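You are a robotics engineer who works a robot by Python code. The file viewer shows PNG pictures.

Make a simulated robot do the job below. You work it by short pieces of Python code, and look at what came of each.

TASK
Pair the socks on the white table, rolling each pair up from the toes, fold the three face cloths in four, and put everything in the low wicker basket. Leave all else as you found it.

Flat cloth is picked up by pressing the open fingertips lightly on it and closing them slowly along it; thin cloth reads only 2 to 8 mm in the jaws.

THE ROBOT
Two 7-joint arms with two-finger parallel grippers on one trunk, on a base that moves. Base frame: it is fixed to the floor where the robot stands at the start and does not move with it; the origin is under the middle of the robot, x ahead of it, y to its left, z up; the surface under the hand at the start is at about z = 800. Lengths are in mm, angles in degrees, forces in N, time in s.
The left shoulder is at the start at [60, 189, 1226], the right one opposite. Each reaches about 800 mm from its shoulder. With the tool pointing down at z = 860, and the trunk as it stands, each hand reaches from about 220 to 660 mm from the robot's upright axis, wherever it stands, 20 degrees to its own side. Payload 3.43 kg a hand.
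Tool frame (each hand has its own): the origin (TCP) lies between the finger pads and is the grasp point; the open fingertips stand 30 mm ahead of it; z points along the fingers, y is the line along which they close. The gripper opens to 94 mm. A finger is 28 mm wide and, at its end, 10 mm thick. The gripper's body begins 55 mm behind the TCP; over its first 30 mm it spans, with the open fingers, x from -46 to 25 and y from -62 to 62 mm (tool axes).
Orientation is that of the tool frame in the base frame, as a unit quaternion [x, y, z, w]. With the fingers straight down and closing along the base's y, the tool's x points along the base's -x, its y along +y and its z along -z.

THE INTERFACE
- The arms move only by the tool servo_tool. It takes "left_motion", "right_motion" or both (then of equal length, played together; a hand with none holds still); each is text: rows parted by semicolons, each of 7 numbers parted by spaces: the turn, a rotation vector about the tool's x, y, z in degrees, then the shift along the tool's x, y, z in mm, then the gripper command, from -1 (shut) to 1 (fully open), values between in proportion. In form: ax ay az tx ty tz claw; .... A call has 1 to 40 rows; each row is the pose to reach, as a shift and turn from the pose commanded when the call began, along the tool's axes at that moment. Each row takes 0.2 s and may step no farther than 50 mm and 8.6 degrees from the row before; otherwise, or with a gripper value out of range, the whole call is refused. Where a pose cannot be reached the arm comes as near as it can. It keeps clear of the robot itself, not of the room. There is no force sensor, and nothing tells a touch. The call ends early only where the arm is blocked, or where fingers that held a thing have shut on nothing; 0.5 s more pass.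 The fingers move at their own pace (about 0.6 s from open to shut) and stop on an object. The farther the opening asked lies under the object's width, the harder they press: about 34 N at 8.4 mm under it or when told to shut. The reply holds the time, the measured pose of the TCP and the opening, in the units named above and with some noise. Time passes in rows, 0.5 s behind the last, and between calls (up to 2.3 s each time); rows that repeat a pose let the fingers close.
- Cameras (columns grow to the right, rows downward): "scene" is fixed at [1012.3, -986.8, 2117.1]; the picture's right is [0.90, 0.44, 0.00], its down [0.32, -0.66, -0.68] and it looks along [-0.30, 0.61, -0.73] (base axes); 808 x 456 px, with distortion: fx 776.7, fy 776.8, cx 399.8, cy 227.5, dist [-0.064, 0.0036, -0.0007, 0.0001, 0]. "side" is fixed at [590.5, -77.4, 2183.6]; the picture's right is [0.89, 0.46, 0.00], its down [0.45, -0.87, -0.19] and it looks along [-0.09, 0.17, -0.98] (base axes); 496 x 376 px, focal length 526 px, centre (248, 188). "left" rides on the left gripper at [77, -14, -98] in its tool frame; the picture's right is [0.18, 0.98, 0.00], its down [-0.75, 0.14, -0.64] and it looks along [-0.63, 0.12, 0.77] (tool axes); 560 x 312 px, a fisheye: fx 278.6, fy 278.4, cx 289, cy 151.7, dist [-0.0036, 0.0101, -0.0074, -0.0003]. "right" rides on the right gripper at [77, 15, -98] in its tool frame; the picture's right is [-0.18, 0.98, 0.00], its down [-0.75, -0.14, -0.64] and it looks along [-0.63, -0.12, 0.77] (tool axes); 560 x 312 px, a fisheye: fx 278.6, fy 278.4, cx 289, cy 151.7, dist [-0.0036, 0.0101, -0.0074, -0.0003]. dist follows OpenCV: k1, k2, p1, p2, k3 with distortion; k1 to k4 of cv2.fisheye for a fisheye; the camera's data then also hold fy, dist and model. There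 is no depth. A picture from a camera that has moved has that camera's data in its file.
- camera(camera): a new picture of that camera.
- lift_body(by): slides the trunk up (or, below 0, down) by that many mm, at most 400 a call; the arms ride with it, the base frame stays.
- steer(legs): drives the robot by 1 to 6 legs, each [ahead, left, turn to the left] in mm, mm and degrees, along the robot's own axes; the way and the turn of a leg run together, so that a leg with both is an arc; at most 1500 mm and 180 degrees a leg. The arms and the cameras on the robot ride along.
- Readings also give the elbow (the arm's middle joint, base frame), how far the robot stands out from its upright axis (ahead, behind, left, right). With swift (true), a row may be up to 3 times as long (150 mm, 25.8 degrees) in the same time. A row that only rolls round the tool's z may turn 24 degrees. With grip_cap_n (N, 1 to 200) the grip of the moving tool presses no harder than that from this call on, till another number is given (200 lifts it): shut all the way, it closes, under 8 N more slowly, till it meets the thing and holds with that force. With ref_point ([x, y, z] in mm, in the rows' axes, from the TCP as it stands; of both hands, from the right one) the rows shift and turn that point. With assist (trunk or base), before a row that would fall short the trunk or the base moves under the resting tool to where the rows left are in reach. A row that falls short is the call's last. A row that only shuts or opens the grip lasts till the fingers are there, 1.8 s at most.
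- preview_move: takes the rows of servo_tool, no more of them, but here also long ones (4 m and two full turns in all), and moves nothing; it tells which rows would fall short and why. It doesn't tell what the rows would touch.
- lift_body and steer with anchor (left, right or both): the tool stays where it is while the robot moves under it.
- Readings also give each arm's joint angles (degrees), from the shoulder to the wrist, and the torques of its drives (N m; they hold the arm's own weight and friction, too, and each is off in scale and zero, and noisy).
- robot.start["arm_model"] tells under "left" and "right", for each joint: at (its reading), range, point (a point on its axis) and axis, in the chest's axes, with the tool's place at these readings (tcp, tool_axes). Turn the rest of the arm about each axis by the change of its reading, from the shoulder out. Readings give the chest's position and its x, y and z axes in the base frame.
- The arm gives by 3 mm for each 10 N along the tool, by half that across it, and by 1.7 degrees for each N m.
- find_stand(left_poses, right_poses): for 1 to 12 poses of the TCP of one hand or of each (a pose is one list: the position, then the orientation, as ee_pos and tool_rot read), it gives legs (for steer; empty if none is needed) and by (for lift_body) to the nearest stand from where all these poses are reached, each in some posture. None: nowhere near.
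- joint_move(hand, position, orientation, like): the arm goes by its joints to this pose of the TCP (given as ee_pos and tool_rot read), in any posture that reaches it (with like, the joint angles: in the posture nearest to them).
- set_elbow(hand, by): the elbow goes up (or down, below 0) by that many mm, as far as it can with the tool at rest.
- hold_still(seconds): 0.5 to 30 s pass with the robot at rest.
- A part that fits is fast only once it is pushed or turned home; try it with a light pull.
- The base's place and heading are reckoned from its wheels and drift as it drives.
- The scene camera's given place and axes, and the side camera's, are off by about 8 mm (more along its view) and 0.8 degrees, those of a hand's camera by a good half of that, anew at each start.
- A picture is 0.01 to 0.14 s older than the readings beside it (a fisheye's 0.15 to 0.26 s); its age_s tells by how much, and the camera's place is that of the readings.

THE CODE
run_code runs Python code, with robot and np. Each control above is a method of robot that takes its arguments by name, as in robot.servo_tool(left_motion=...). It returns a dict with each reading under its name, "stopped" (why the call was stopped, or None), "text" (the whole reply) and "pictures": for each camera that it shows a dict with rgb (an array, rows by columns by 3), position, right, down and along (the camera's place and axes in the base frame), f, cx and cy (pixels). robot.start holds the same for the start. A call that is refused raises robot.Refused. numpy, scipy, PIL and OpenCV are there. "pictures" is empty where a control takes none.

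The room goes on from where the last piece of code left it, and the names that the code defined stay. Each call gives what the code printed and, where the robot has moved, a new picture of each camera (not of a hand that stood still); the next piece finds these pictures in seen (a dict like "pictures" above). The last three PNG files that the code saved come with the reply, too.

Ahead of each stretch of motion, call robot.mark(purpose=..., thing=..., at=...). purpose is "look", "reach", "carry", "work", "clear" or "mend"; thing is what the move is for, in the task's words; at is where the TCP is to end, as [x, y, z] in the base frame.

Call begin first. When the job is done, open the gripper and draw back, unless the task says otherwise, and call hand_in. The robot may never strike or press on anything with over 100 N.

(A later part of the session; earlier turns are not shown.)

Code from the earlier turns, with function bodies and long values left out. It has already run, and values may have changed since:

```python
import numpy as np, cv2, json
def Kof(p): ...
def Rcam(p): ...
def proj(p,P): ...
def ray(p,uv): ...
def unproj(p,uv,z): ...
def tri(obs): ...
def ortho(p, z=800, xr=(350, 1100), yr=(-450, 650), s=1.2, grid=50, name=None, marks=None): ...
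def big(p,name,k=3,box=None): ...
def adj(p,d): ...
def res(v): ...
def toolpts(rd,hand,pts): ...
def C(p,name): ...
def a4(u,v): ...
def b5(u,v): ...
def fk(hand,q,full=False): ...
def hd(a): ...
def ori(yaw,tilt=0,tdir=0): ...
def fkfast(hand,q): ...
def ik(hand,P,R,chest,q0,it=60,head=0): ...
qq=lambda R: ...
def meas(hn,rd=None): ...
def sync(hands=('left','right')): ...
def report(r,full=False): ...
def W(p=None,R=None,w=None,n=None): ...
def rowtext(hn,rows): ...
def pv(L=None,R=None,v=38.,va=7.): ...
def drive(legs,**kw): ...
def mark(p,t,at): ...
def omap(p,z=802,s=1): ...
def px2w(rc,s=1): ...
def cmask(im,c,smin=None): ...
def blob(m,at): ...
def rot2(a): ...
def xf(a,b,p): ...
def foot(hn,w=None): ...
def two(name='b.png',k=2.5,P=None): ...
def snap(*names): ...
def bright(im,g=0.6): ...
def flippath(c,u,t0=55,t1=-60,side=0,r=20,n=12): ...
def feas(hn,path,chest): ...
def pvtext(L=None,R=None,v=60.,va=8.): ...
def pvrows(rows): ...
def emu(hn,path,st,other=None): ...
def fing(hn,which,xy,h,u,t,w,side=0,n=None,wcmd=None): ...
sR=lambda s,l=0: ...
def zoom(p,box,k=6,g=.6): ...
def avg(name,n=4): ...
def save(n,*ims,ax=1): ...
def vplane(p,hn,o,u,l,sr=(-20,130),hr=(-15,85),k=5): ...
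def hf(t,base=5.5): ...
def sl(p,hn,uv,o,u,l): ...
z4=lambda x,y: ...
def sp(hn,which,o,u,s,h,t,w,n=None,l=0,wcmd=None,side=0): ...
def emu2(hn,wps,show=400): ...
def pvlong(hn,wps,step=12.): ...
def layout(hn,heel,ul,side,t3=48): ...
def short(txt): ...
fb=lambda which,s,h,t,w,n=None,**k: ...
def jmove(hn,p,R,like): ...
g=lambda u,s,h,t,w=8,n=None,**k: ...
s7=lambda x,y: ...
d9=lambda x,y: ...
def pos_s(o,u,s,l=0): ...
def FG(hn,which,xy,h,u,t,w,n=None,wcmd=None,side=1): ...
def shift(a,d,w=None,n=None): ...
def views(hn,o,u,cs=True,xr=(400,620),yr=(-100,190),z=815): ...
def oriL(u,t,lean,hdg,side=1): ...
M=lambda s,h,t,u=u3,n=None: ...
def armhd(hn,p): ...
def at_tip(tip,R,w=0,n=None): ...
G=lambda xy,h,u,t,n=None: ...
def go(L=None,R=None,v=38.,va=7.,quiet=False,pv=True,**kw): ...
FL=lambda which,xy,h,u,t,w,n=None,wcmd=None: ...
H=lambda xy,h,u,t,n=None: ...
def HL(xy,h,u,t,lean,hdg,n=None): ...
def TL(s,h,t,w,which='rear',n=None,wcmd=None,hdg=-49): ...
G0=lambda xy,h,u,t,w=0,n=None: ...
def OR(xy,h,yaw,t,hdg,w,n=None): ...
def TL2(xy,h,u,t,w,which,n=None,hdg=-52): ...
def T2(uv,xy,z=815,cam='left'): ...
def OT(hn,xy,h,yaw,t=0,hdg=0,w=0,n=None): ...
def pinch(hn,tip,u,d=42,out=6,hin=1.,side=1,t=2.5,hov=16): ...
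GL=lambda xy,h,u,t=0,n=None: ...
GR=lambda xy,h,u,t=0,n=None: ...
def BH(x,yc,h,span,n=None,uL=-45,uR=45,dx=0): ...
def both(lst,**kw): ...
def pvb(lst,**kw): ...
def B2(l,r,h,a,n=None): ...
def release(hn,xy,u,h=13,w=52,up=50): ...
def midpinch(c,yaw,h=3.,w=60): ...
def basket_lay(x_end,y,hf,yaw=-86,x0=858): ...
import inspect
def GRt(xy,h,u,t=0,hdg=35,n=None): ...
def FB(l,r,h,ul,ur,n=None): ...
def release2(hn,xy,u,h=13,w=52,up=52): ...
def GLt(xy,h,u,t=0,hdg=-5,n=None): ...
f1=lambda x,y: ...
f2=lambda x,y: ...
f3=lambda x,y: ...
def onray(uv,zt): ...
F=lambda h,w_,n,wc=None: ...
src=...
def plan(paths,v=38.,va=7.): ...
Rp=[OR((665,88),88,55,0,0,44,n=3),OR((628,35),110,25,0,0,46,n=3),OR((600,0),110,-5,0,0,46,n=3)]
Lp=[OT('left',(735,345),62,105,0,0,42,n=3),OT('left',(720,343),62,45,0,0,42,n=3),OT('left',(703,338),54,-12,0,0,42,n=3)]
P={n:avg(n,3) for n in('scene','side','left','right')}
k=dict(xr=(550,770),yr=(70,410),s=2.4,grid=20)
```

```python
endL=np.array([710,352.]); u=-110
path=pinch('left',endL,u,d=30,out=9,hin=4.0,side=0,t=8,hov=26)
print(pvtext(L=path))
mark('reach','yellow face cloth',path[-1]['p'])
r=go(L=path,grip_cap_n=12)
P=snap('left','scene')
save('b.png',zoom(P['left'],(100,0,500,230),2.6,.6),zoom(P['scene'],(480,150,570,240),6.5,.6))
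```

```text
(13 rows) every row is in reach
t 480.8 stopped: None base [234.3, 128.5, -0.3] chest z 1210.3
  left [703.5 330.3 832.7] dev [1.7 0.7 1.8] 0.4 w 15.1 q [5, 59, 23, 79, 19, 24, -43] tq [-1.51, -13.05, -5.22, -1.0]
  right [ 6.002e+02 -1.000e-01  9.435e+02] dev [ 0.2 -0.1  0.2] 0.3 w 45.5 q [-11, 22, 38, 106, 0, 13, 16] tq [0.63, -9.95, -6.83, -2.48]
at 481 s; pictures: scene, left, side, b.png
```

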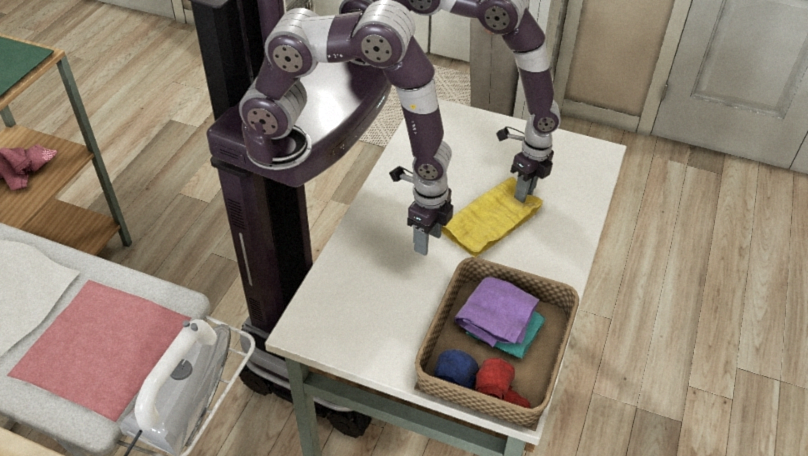

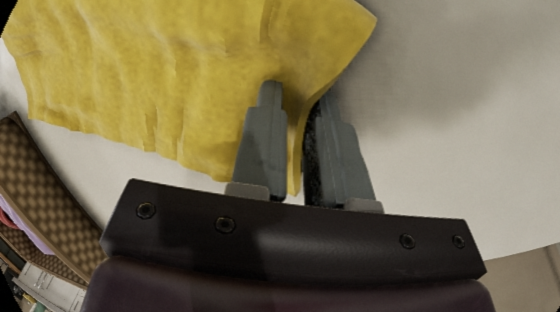

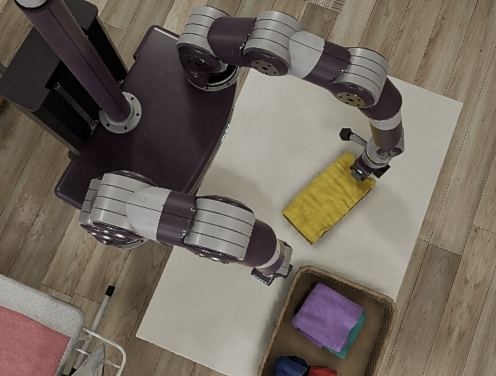

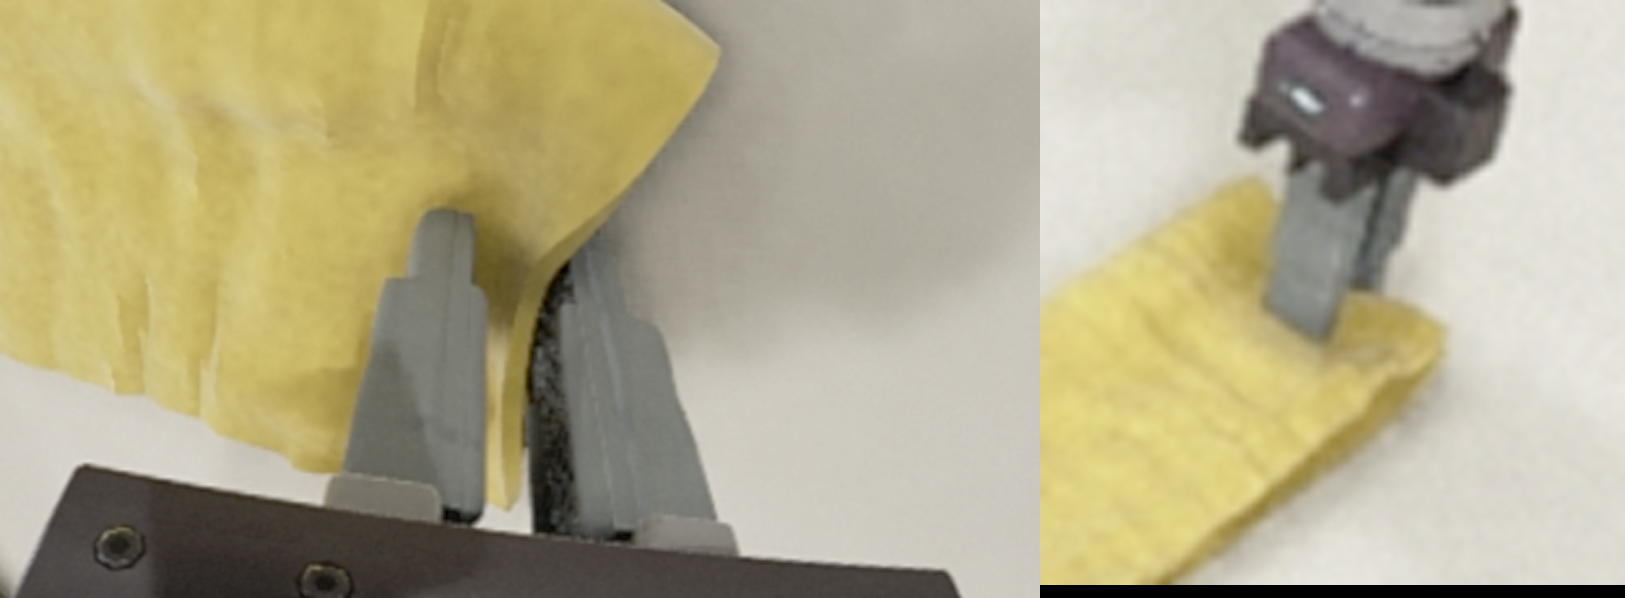

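```python
s0=pos_s(endL,u,28)
A_=lambda s,h,t=0,n=None: fing('left','mid',pos_s(s0,u,s),h,u,t,6,side=0,n=n,wcmd=0)
Lp=[A_(1,8,6,2),A_(10,42,2,2),A_(45,82,0,3),A_(100,104,0,3),A_(145,90,0,3)]
print(pvtext(L=Lp))
mark('work','yellow face cloth',Lp[-1]['p'])
r=go(L=Lp)
P={n:avg(n,2) for n in('scene','side','left','right')}
save('a.png',zoom(P['scene'],(420,130,570,270),5.5,.6),zoom(P['side'],(270,140,400,260),6,.6))
save('b.png',zoom(P['left'],(0,0,560,312),1.5,.6),zoom(P['right'],(0,0,560,312),1.5,.6))
```

```text
(13 rows) every row is in reach
t 484.4 stopped: None base [234.3, 128.5, -0.3] chest z 1210.2
  left [651.  189.6 918. ] dev [ 0.2  0.2 -0.3] 0.0 w 5.2 q [-20, 40, 24, 97, 0, 18, 0] tq [-1.53, -14.25, -7.47, -2.58]
  right [ 6.007e+02 -8.000e-01  9.431e+02] dev [ 0.7 -0.8 -0.2] 0.2 w 45.5 q [-11, 22, 38, 106, 0, 13, 16] tq [0.87, -10.13, -6.67, -2.19]
at 484 s; pictures: scene, left, side, a.png, b.png
```

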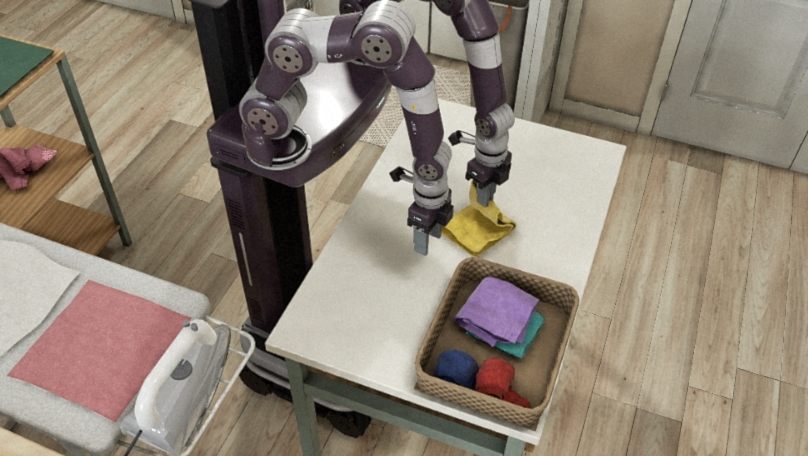

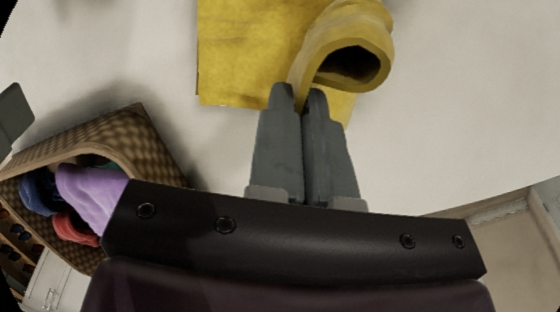

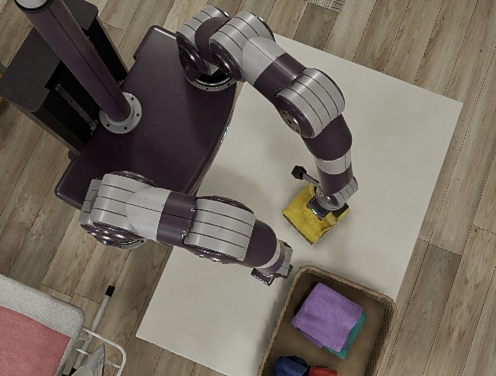

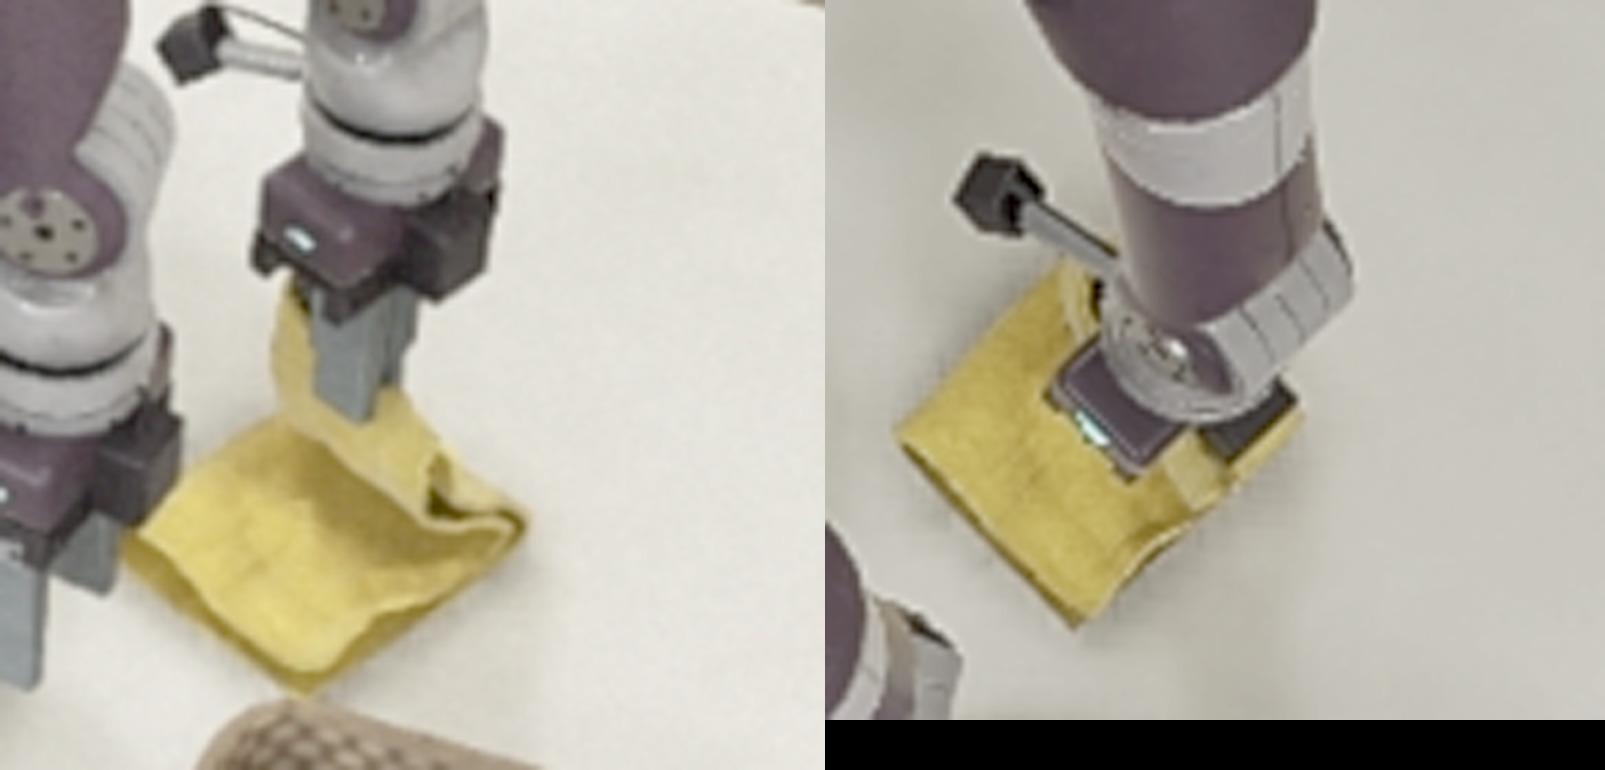

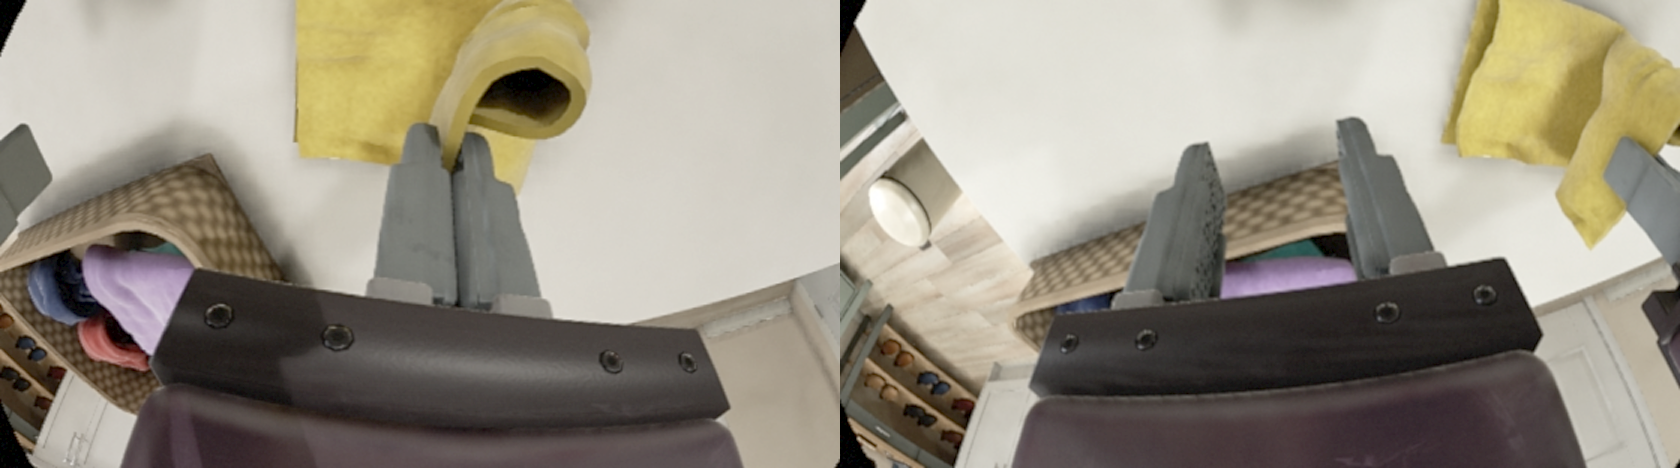

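```python
e=np.array([637,143.5]); u=-109.5
F_=lambda which,xy,h,w,n,wc=None: fing('left',which,xy,h,u,0,w,side=0,n=n,wcmd=wc)
f=pos_s(e,u,-3)
Lp=[F_('mid',pos_s(e,u,-16),58,6,2,0),F_('mid',e,17,6,3,0),F_('rear',f,17,46,3),F_('rear',f,58,48,2),OT('left',(665,230),110,-18,0,0,48,n=4)]
Rp=[OR((604,-22),112,-10,0,0,46,n=2),OR((610,-45),115,-17,0,0,46,n=3)]
print(pvtext(L=Lp,R=Rp))
mark('work','yellow face cloth',Lp[1]['p'])
r=go(L=Lp,R=Rp)
P={n:avg(n,3) for n in('scene','side','left','right')}
save('a.png',zoom(P['scene'],(425,185,545,275),7,.6),zoom(P['side'],(270,160,380,260),7,.6))
save('b.png',zoom(P['left'],(0,0,560,312),1.5,.6),zoom(P['right'],(0,0,560,312),1.5,.6))
```

```text
(14 rows) every row is in reach
t 487.6 stopped: None base [234.3, 128.5, -0.3] chest z 1215.2
  left [665.4 231.1 938.6] dev [0.4 1.1 0.3] 0.5 w 49.0 q [-13, 38, 24, 98, 1, 20, -6] tq [-2.09, -13.91, -7.68, -2.2]
  right [610.4 -45.  948.8] dev [0.4 0.  0.5] 0.1 w 45.5 q [-2, 23, 38, 106, 0, 14, 19] tq [0.37, -10.65, -7.03, -1.87]
at 488 s; pictures: scene, right, left, side, a.png, b.png
```

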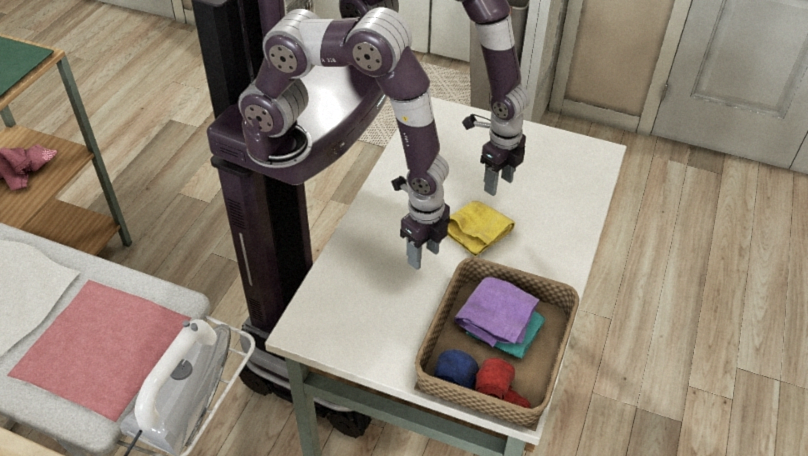

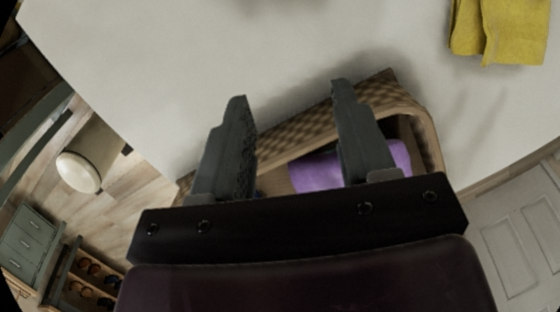

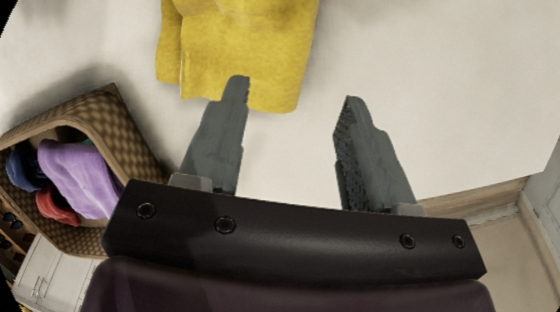

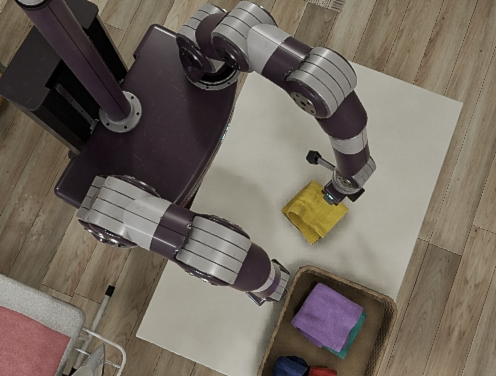

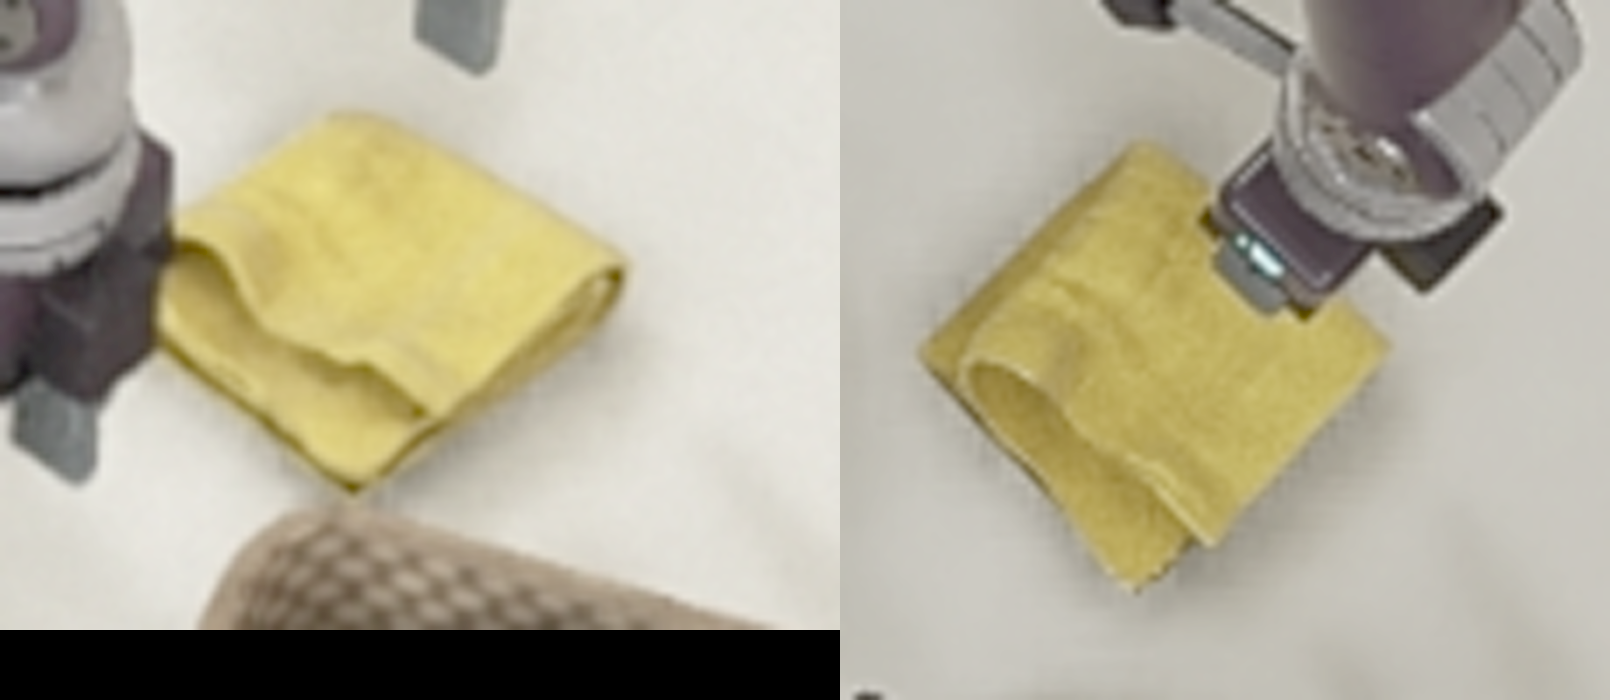

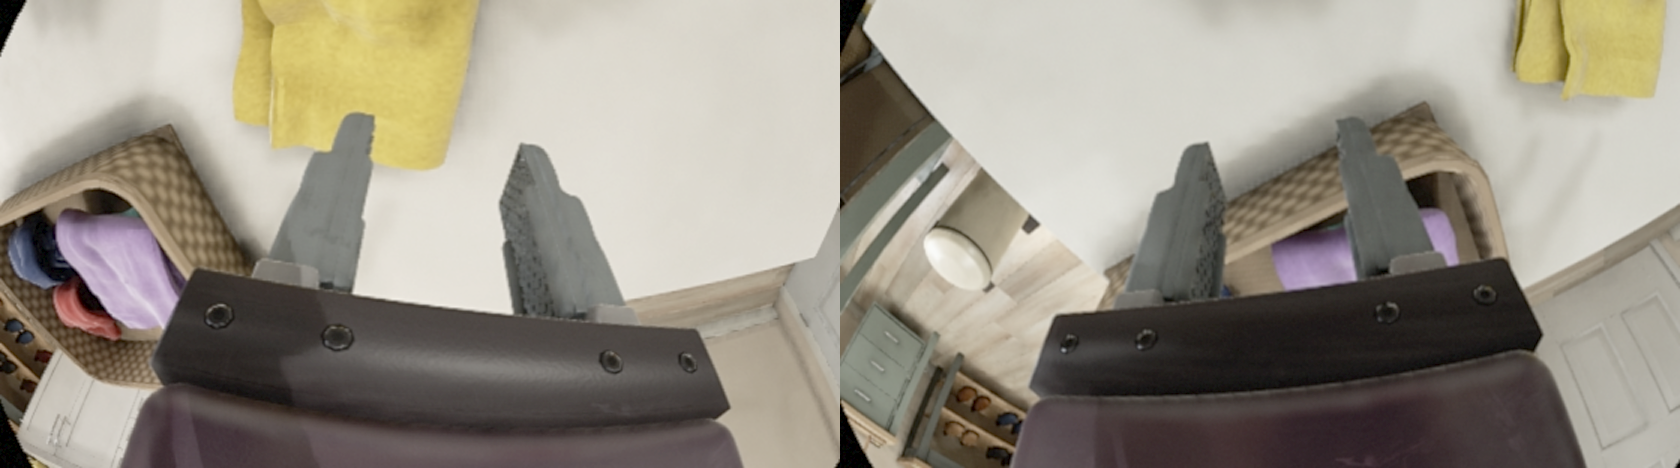

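```python
Rp=[OR((670,-45),112,-55,1,0,46,n=3),FG('right','front',(756,-32),78,-5,3,46,n=3)]
print(pvtext(R=Rp,va=8.4))
mark('mend','purple face cloth',Rp[-1]['p'])
r=go(R=Rp,va=8.4)
P={n:avg(n,3) for n in('scene','side','right')}
k=dict(xr=(650,800),yr=(-130,40),s=4,grid=10)
save('a.png',bright(ortho(P['right'],z=803+35,marks=foot('right'),**k),.6),bright(ortho(P['right'],z=803+66,marks=foot('right'),**k),.6))
save('b.png',zoom(P['right'],(0,0,560,312),1.6,.6),zoom(P['scene'],(430,240,570,365),4,.7))
```

```text
(10 rows) every row is in reach
t 490.3 stopped: None base [234.3, 128.5, -0.3] chest z 1214.4
  left [664.7 230.8 937.9] dev [-0.3  0.8 -0.4] 0.2 w 49.0 q [-13, 37, 24, 98, 0, 20, -5] tq [-1.61, -13.56, -7.67, -2.58]
  right [731.9 -30.1 909.9] dev [ 0.3 -0.2 -0.2] 0.2 w 45.5 q [-4, 44, 29, 80, -1, 24, 100] tq [1.09, -14.71, -8.23, -3.54]
at 490 s; pictures: scene, right, side, a.png, b.png
```

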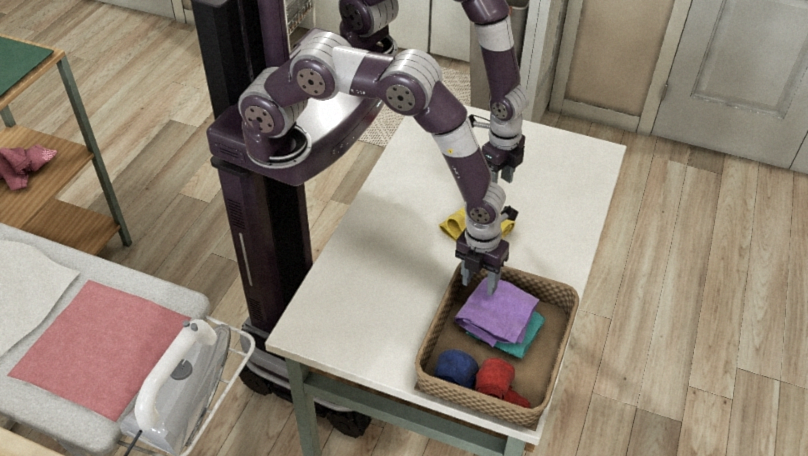

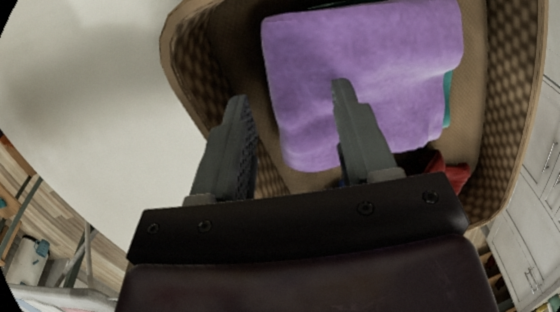

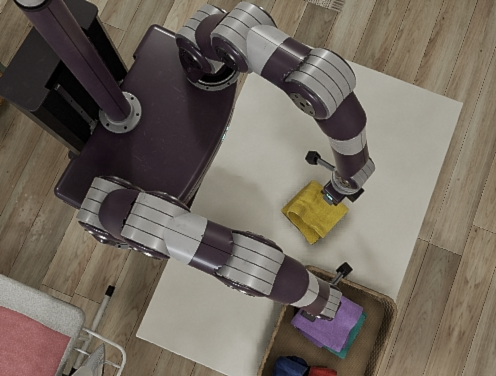

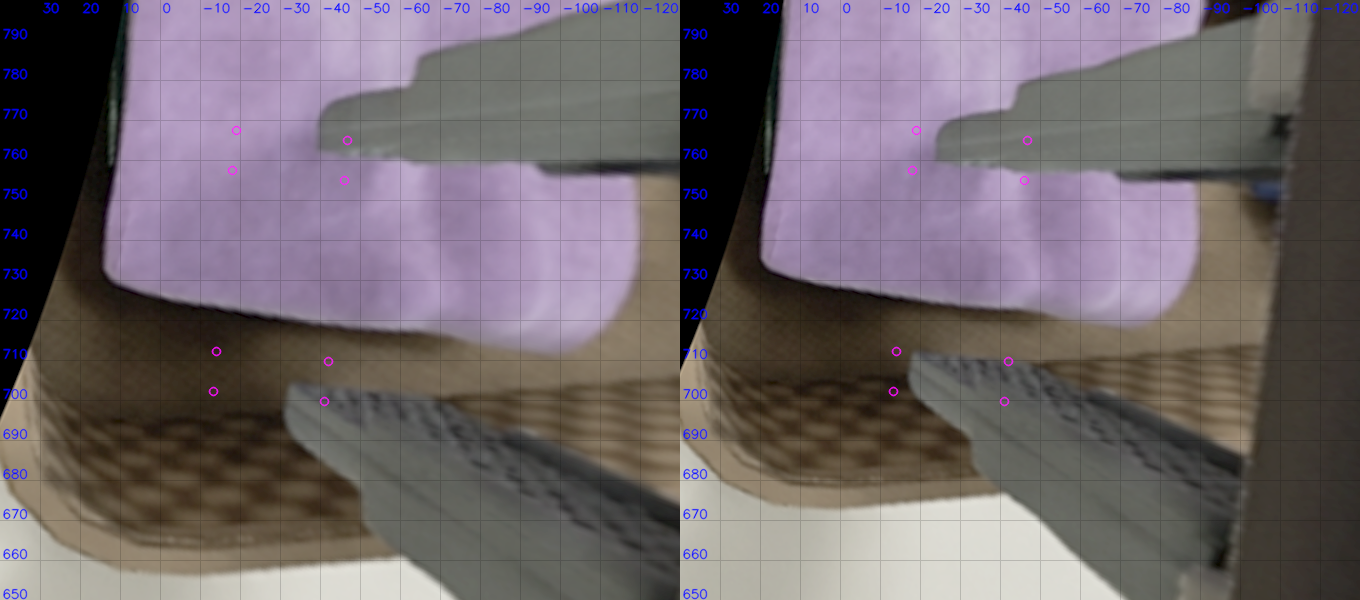

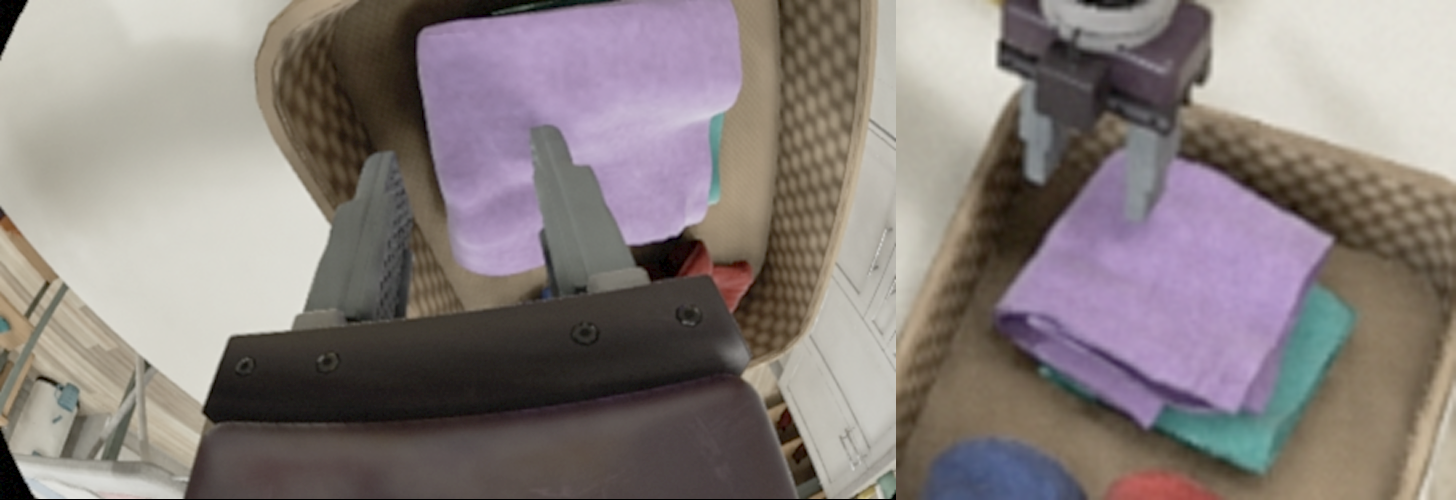

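```python
f=(754,-38); F=lambda h,w_,n,wc=None: FG('right','front',f,h,-5,3,w_,n=n,wcmd=wc)
Rp=[F(50,44,2),F(28,44,3),F(28,28,2),F(29,14,3),F(30,8,2,0),F(30,8,2,0)]
mark('mend','purple face cloth',Rp[-1]['p'])
r=go(R=Rp,grip_cap_n=15)
Rp=[OR((748,-38),55,-95,0,0,0,n=2),OR((752,-38),90,-95,0,0,0,n=2)]
r=go(R=Rp)
P={n:avg(n,2) for n in('scene','side','right')}
save('b.png',zoom(P['right'],(0,0,560,312),1.6,.6),zoom(P['scene'],(430,240,570,365),5,.7))
```

```text
t 493.6 stopped: None base [234.3, 128.5, -0.3] chest z 1214.1
  left [664.8 231.  937.9] dev [-0.2  1.  -0.4] 0.2 w 49.0 q [-13, 38, 24, 98, 0, 20, -5] tq [-1.63, -13.22, -7.62, -2.11]
  right [748.5 -38.3 865.9] dev [ 0.  -0.8  2.9] 0.4 w 10.1 q [-3, 54, 27, 72, -1, 24, 98] tq [0.82, -12.95, -6.77, -2.9]
t 495.2 stopped: None base [234.3, 128.5, -0.3] chest z 1214.3
  left [665.  230.8 937.8] dev [ 0.   0.8 -0.5] 0.1 w 49.0 q [-13, 37, 24, 98, 0, 20, -5] tq [-1.65, -13.57, -7.65, -2.44]
  right [752.2 -39.1 923.3] dev [ 0.2 -1.1  0. ] 0.3 w 9.0 q [-3, 48, 24, 74, 0, 34, 97] tq [-0.02, -15.43, -8.31, -3.39]
at 495 s; pictures: scene, right, side, b.png
```

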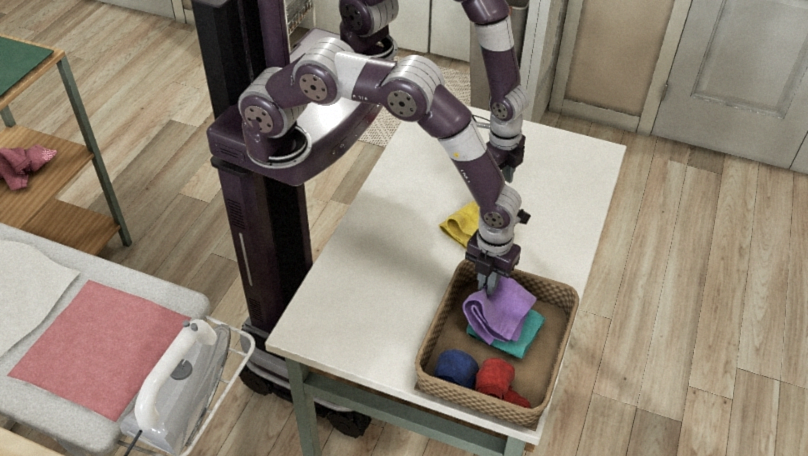

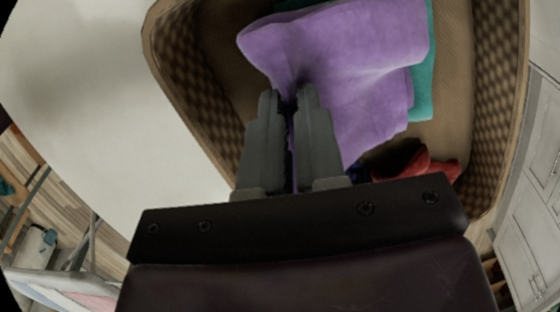

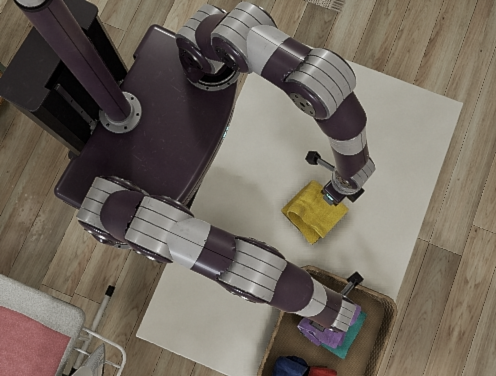

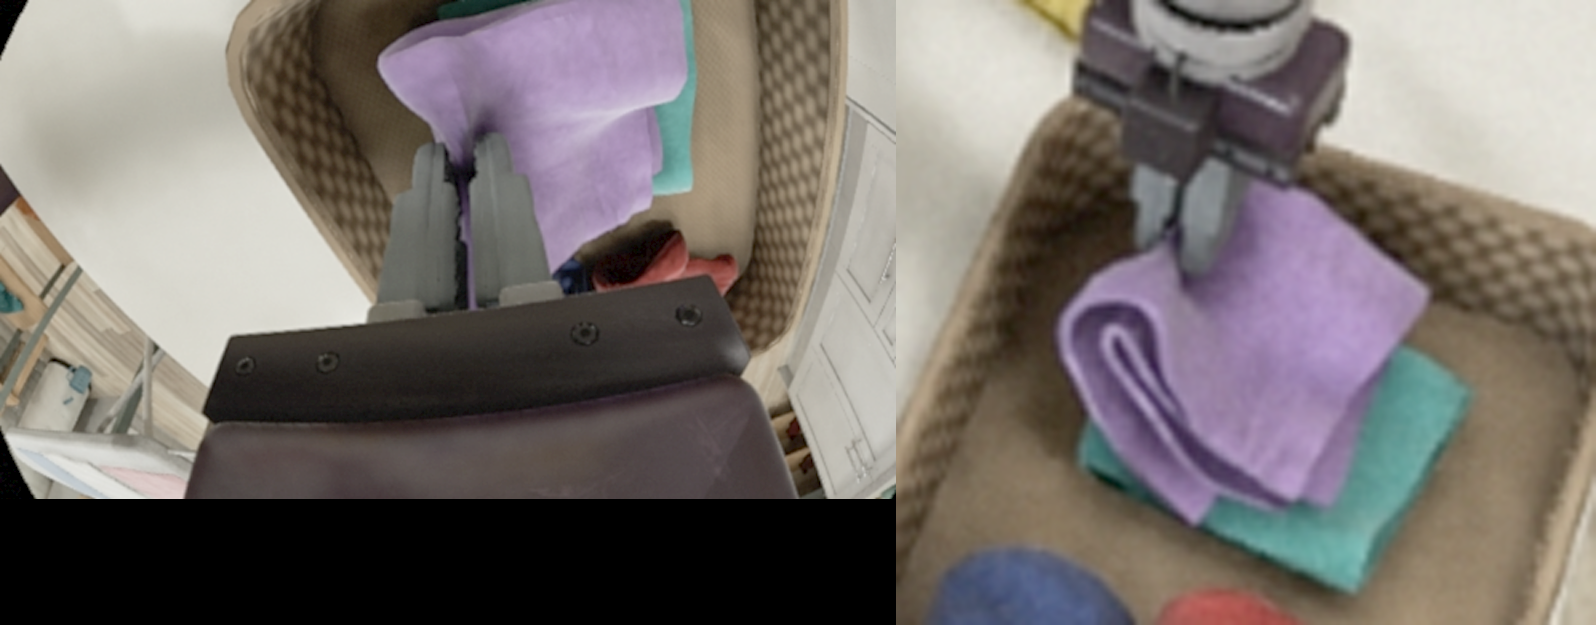

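```python
Rp=[OR((745,-45),150,-90,5,0,0,n=2),OR((700,-90),195,-70,4,0,0,n=3),OR((635,-160),175,-45,0,0,0,n=4),OR((608,-185),128,-33,0,0,0,n=3)]
print(pvtext(R=Rp,va=8.4))
mark('mend','purple face cloth',Rp[-1]['p'])
r=go(R=Rp,va=8.4)
P={n:avg(n,3) for n in('scene','side','right')}
save('a.png',zoom(P['scene'],(340,240,480,380),5.5,.7),zoom(P['scene'],(450,270,570,380),6,.7))
save('b.png',zoom(P['right'],(0,0,560,312),1.6,.6),zoom(P['side'],(180,270,390,376),3.6,.7))
```

```text
(12 rows) every row is in reach
t 498.4 stopped: None base [234.3, 128.5, -0.3] chest z 1214.3
  left [665.4 230.5 938. ] dev [ 0.4  0.5 -0.3] 0.1 w 49.0 q [-13, 37, 24, 98, 0, 20, -5] tq [-1.72, -13.36, -7.63, -2.87]
  right [ 607.8 -184.9  961.2] dev [-0.2  0.1 -0.1] 0.3 w 8.4 q [22, 23, 36, 102, 0, 19, 11] tq [0.33, -10.77, -7.57, -3.09]
at 499 s; pictures: scene, right, side, a.png, b.png
```

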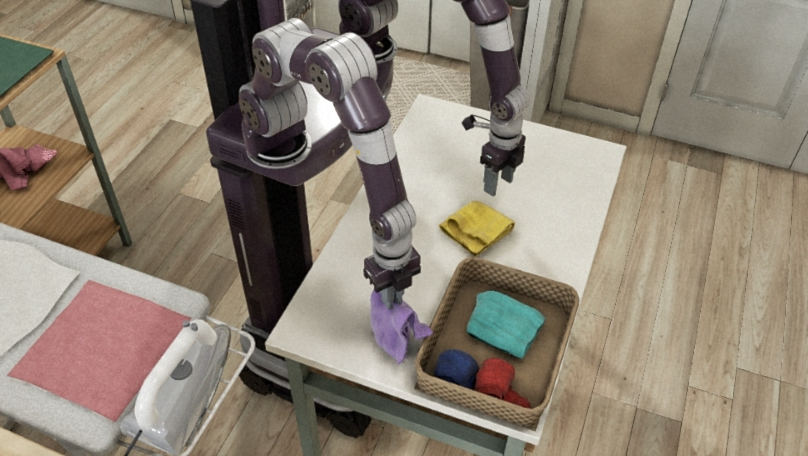

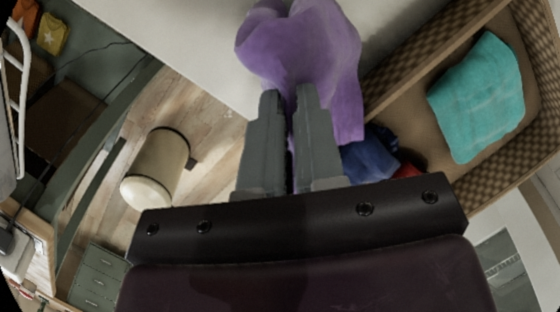

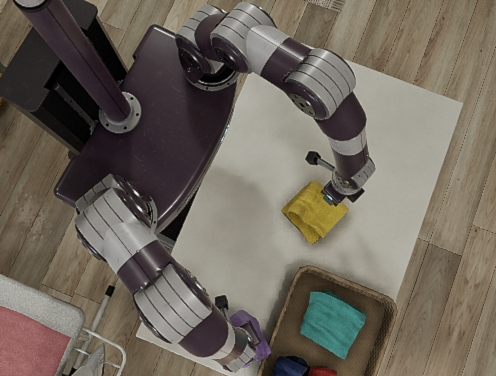

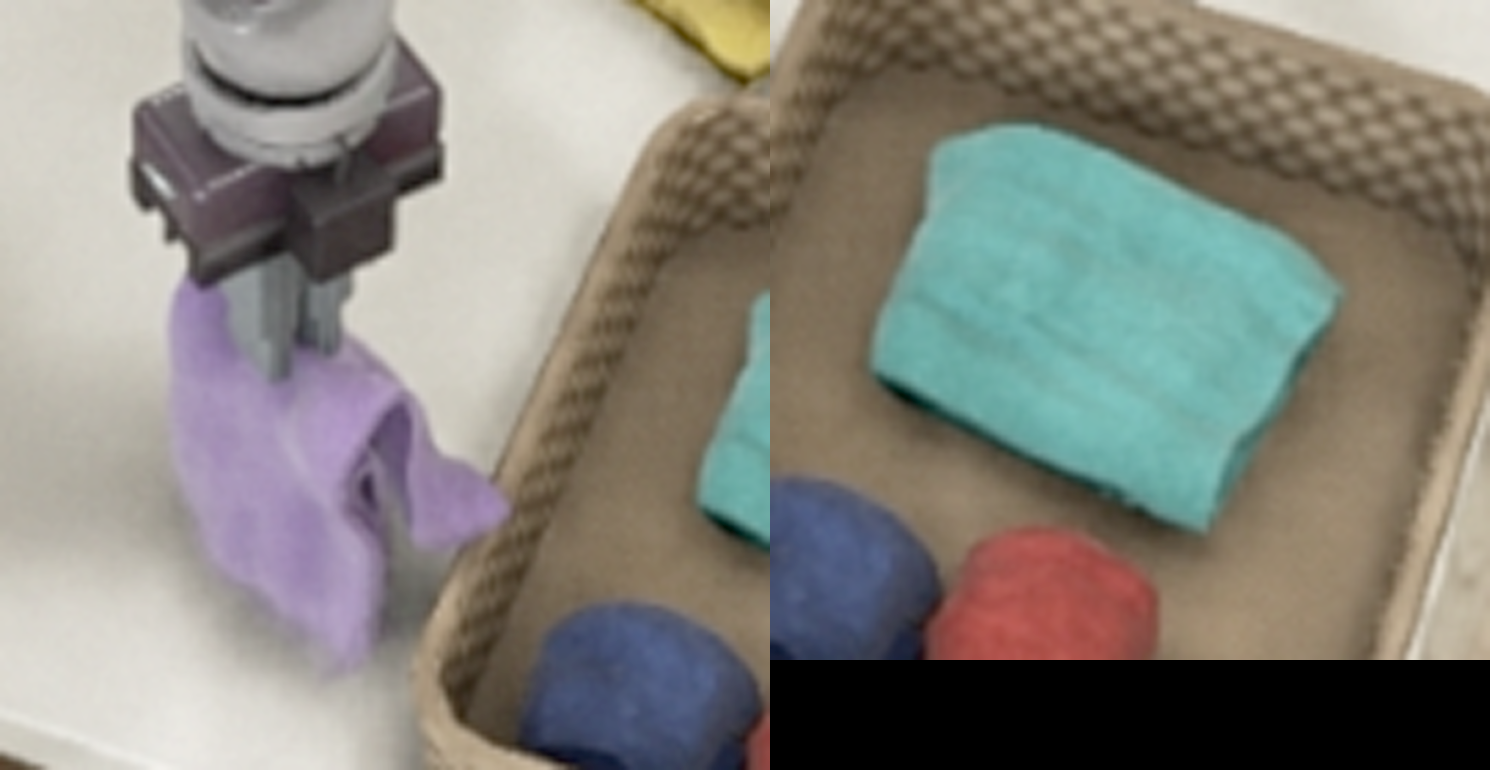

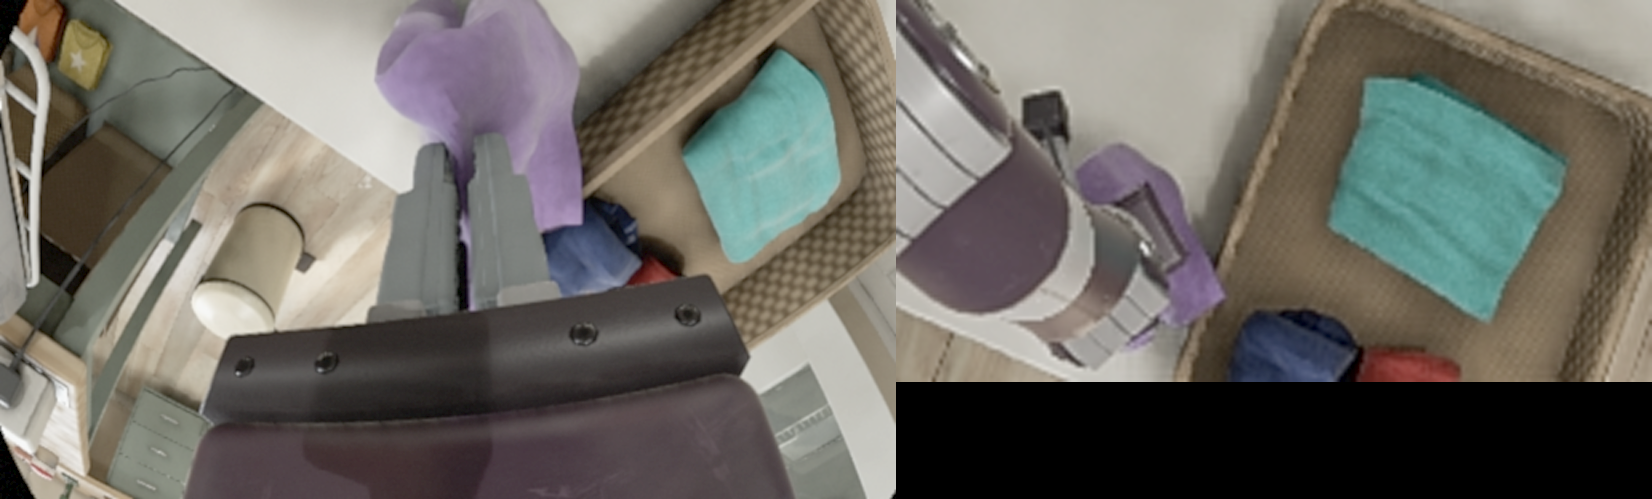

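```python
sc=C(P['scene'],'scene'); sd=C(P['side'],'side'); rc=P['right']
f1=lambda x,y:(340+x/5.5-.5,240+y/5.5-.5); f2=lambda x,y:(180+(x-896)/3.6-.5,270+y/3.6-.5); f3=lambda x,y:(x/1.6-.5,y/1.6-.5)
rcw=dict(rc); rcw['position']=np.array(rc['position'])-np.array([6,-2,4.3])
print('c4',tri([(sc,f1(345,668)),(sd,f2(1128,347))]))
print('c1',tri([(sc,f1(510,508)),(sd,f2(1224,297))]))
print('c2',tri([(sc,f1(425,548)),(sd,f2(1180,325))]))
print('bottom tube end',tri([(sc,f1(210,560)),(rcw,f3(425,5))]))
p,R_=meas('right'); print(p+R_.apply([0,0,30]))
save('b.png',zoom(rc,(200,0,400,160),6,.6))
```

```text
c4 (array([ 650.1, -239.1,  831.6]), [3.1, 3.1])
c1 (array([ 687.6, -178.4,  876.3]), [0.6, 0.6])
c2 (array([ 669. , -207.3,  876.9]), [0.3, 0.3])
bottom tube end (array([ 564.7, -178.2,  764.2]), [1.7, 1.7])
[ 607.89800648 -184.99158868  931.2002999 ]
at 499 s; pictures: b.png
```

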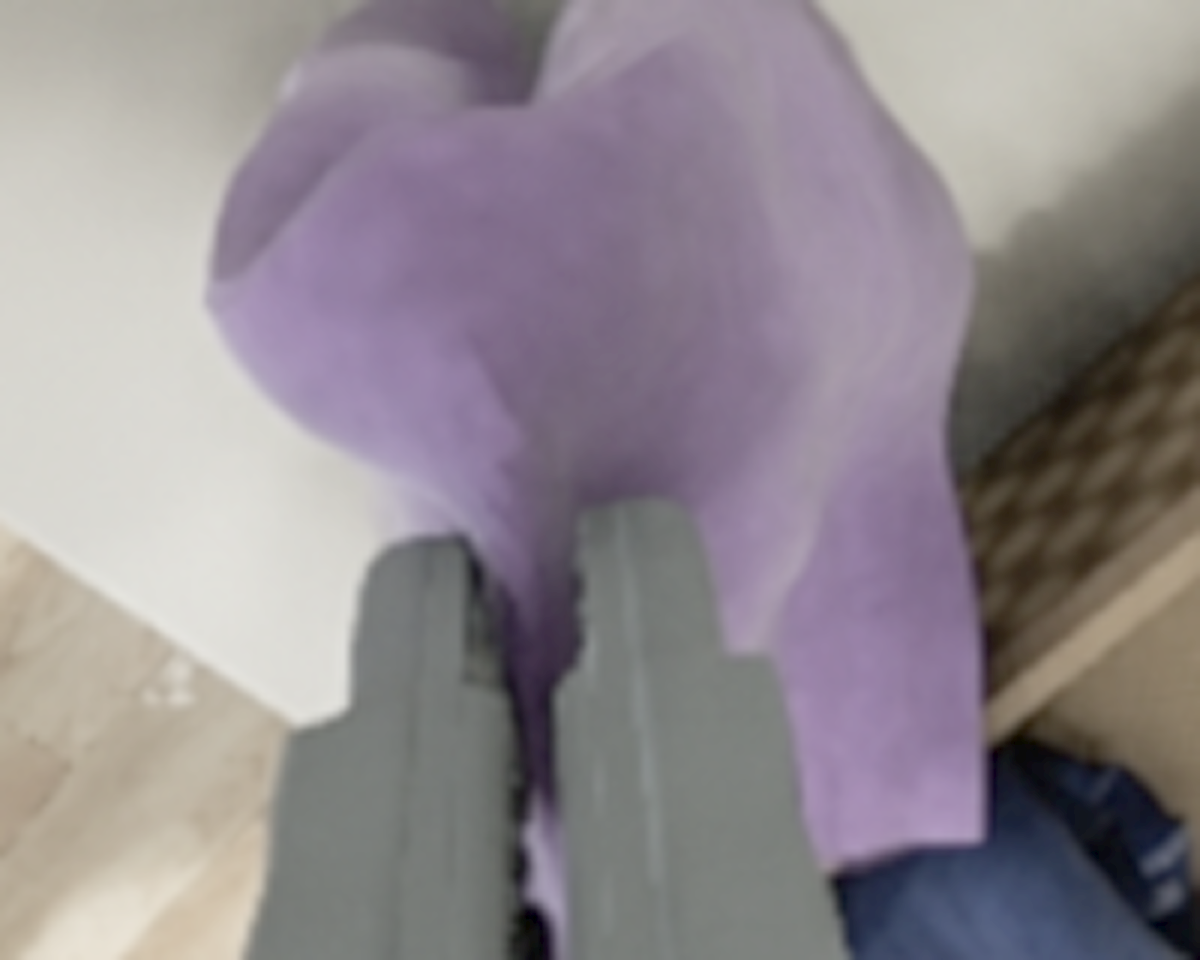

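```python
Rp=[OR((570,-140),135,-18,0,0,0,n=2),OR((545,-70),122,0,0,0,0,n=3),OR((542,-75),98,0,0,0,0,n=2),OR((540,-115),84,0,0,0,0,n=2),OR((538,-160),55,0,0,0,0,n=2),OR((537,-190),17,0,0,0,0,n=3)]
Rp+=[OR((537,-205),17,0,0,0,40,n=3),OR((537,-205),55,0,0,0,42,n=2),OR((537,-100),55,0,0,0,42,n=4)]
print(pvtext(R=Rp,va=8.4))
mark('mend','purple face cloth',Rp[5]['p'])
r=go(R=Rp,va=8.4)
P={n:avg(n,3) for n in('scene','side','right')}
k=dict(xr=(450,640),yr=(-260,-40),s=3.5,grid=20)
save('a.png',zoom(P['scene'],(330,260,450,370),6.5,.7),bright(ortho(P['right'],z=815,marks=foot('right'),**k),.6))
save('b.png',zoom(P['right'],(0,0,560,312),2,.6))
```

```text
(23 rows) every row is in reach
t 505.2 stopped: None base [234.3, 128.5, -0.3] chest z 1210.6
  left [665.5 230.6 937.9] dev [ 0.5  0.6 -0.4] 0.1 w 49.0 q [-13, 39, 20, 101, 0, 20, -5] tq [-1.33, -14.07, -7.17, -2.5]
  right [537.8 -99.7 888.4] dev [0.8 0.3 0.1] 0.3 w 40.3 q [10, 17, 60, 102, 8, 1, -18] tq [0.22, -8.99, -5.65, -1.11]
at 505 s; pictures: scene, right, side, a.png, b.png
```

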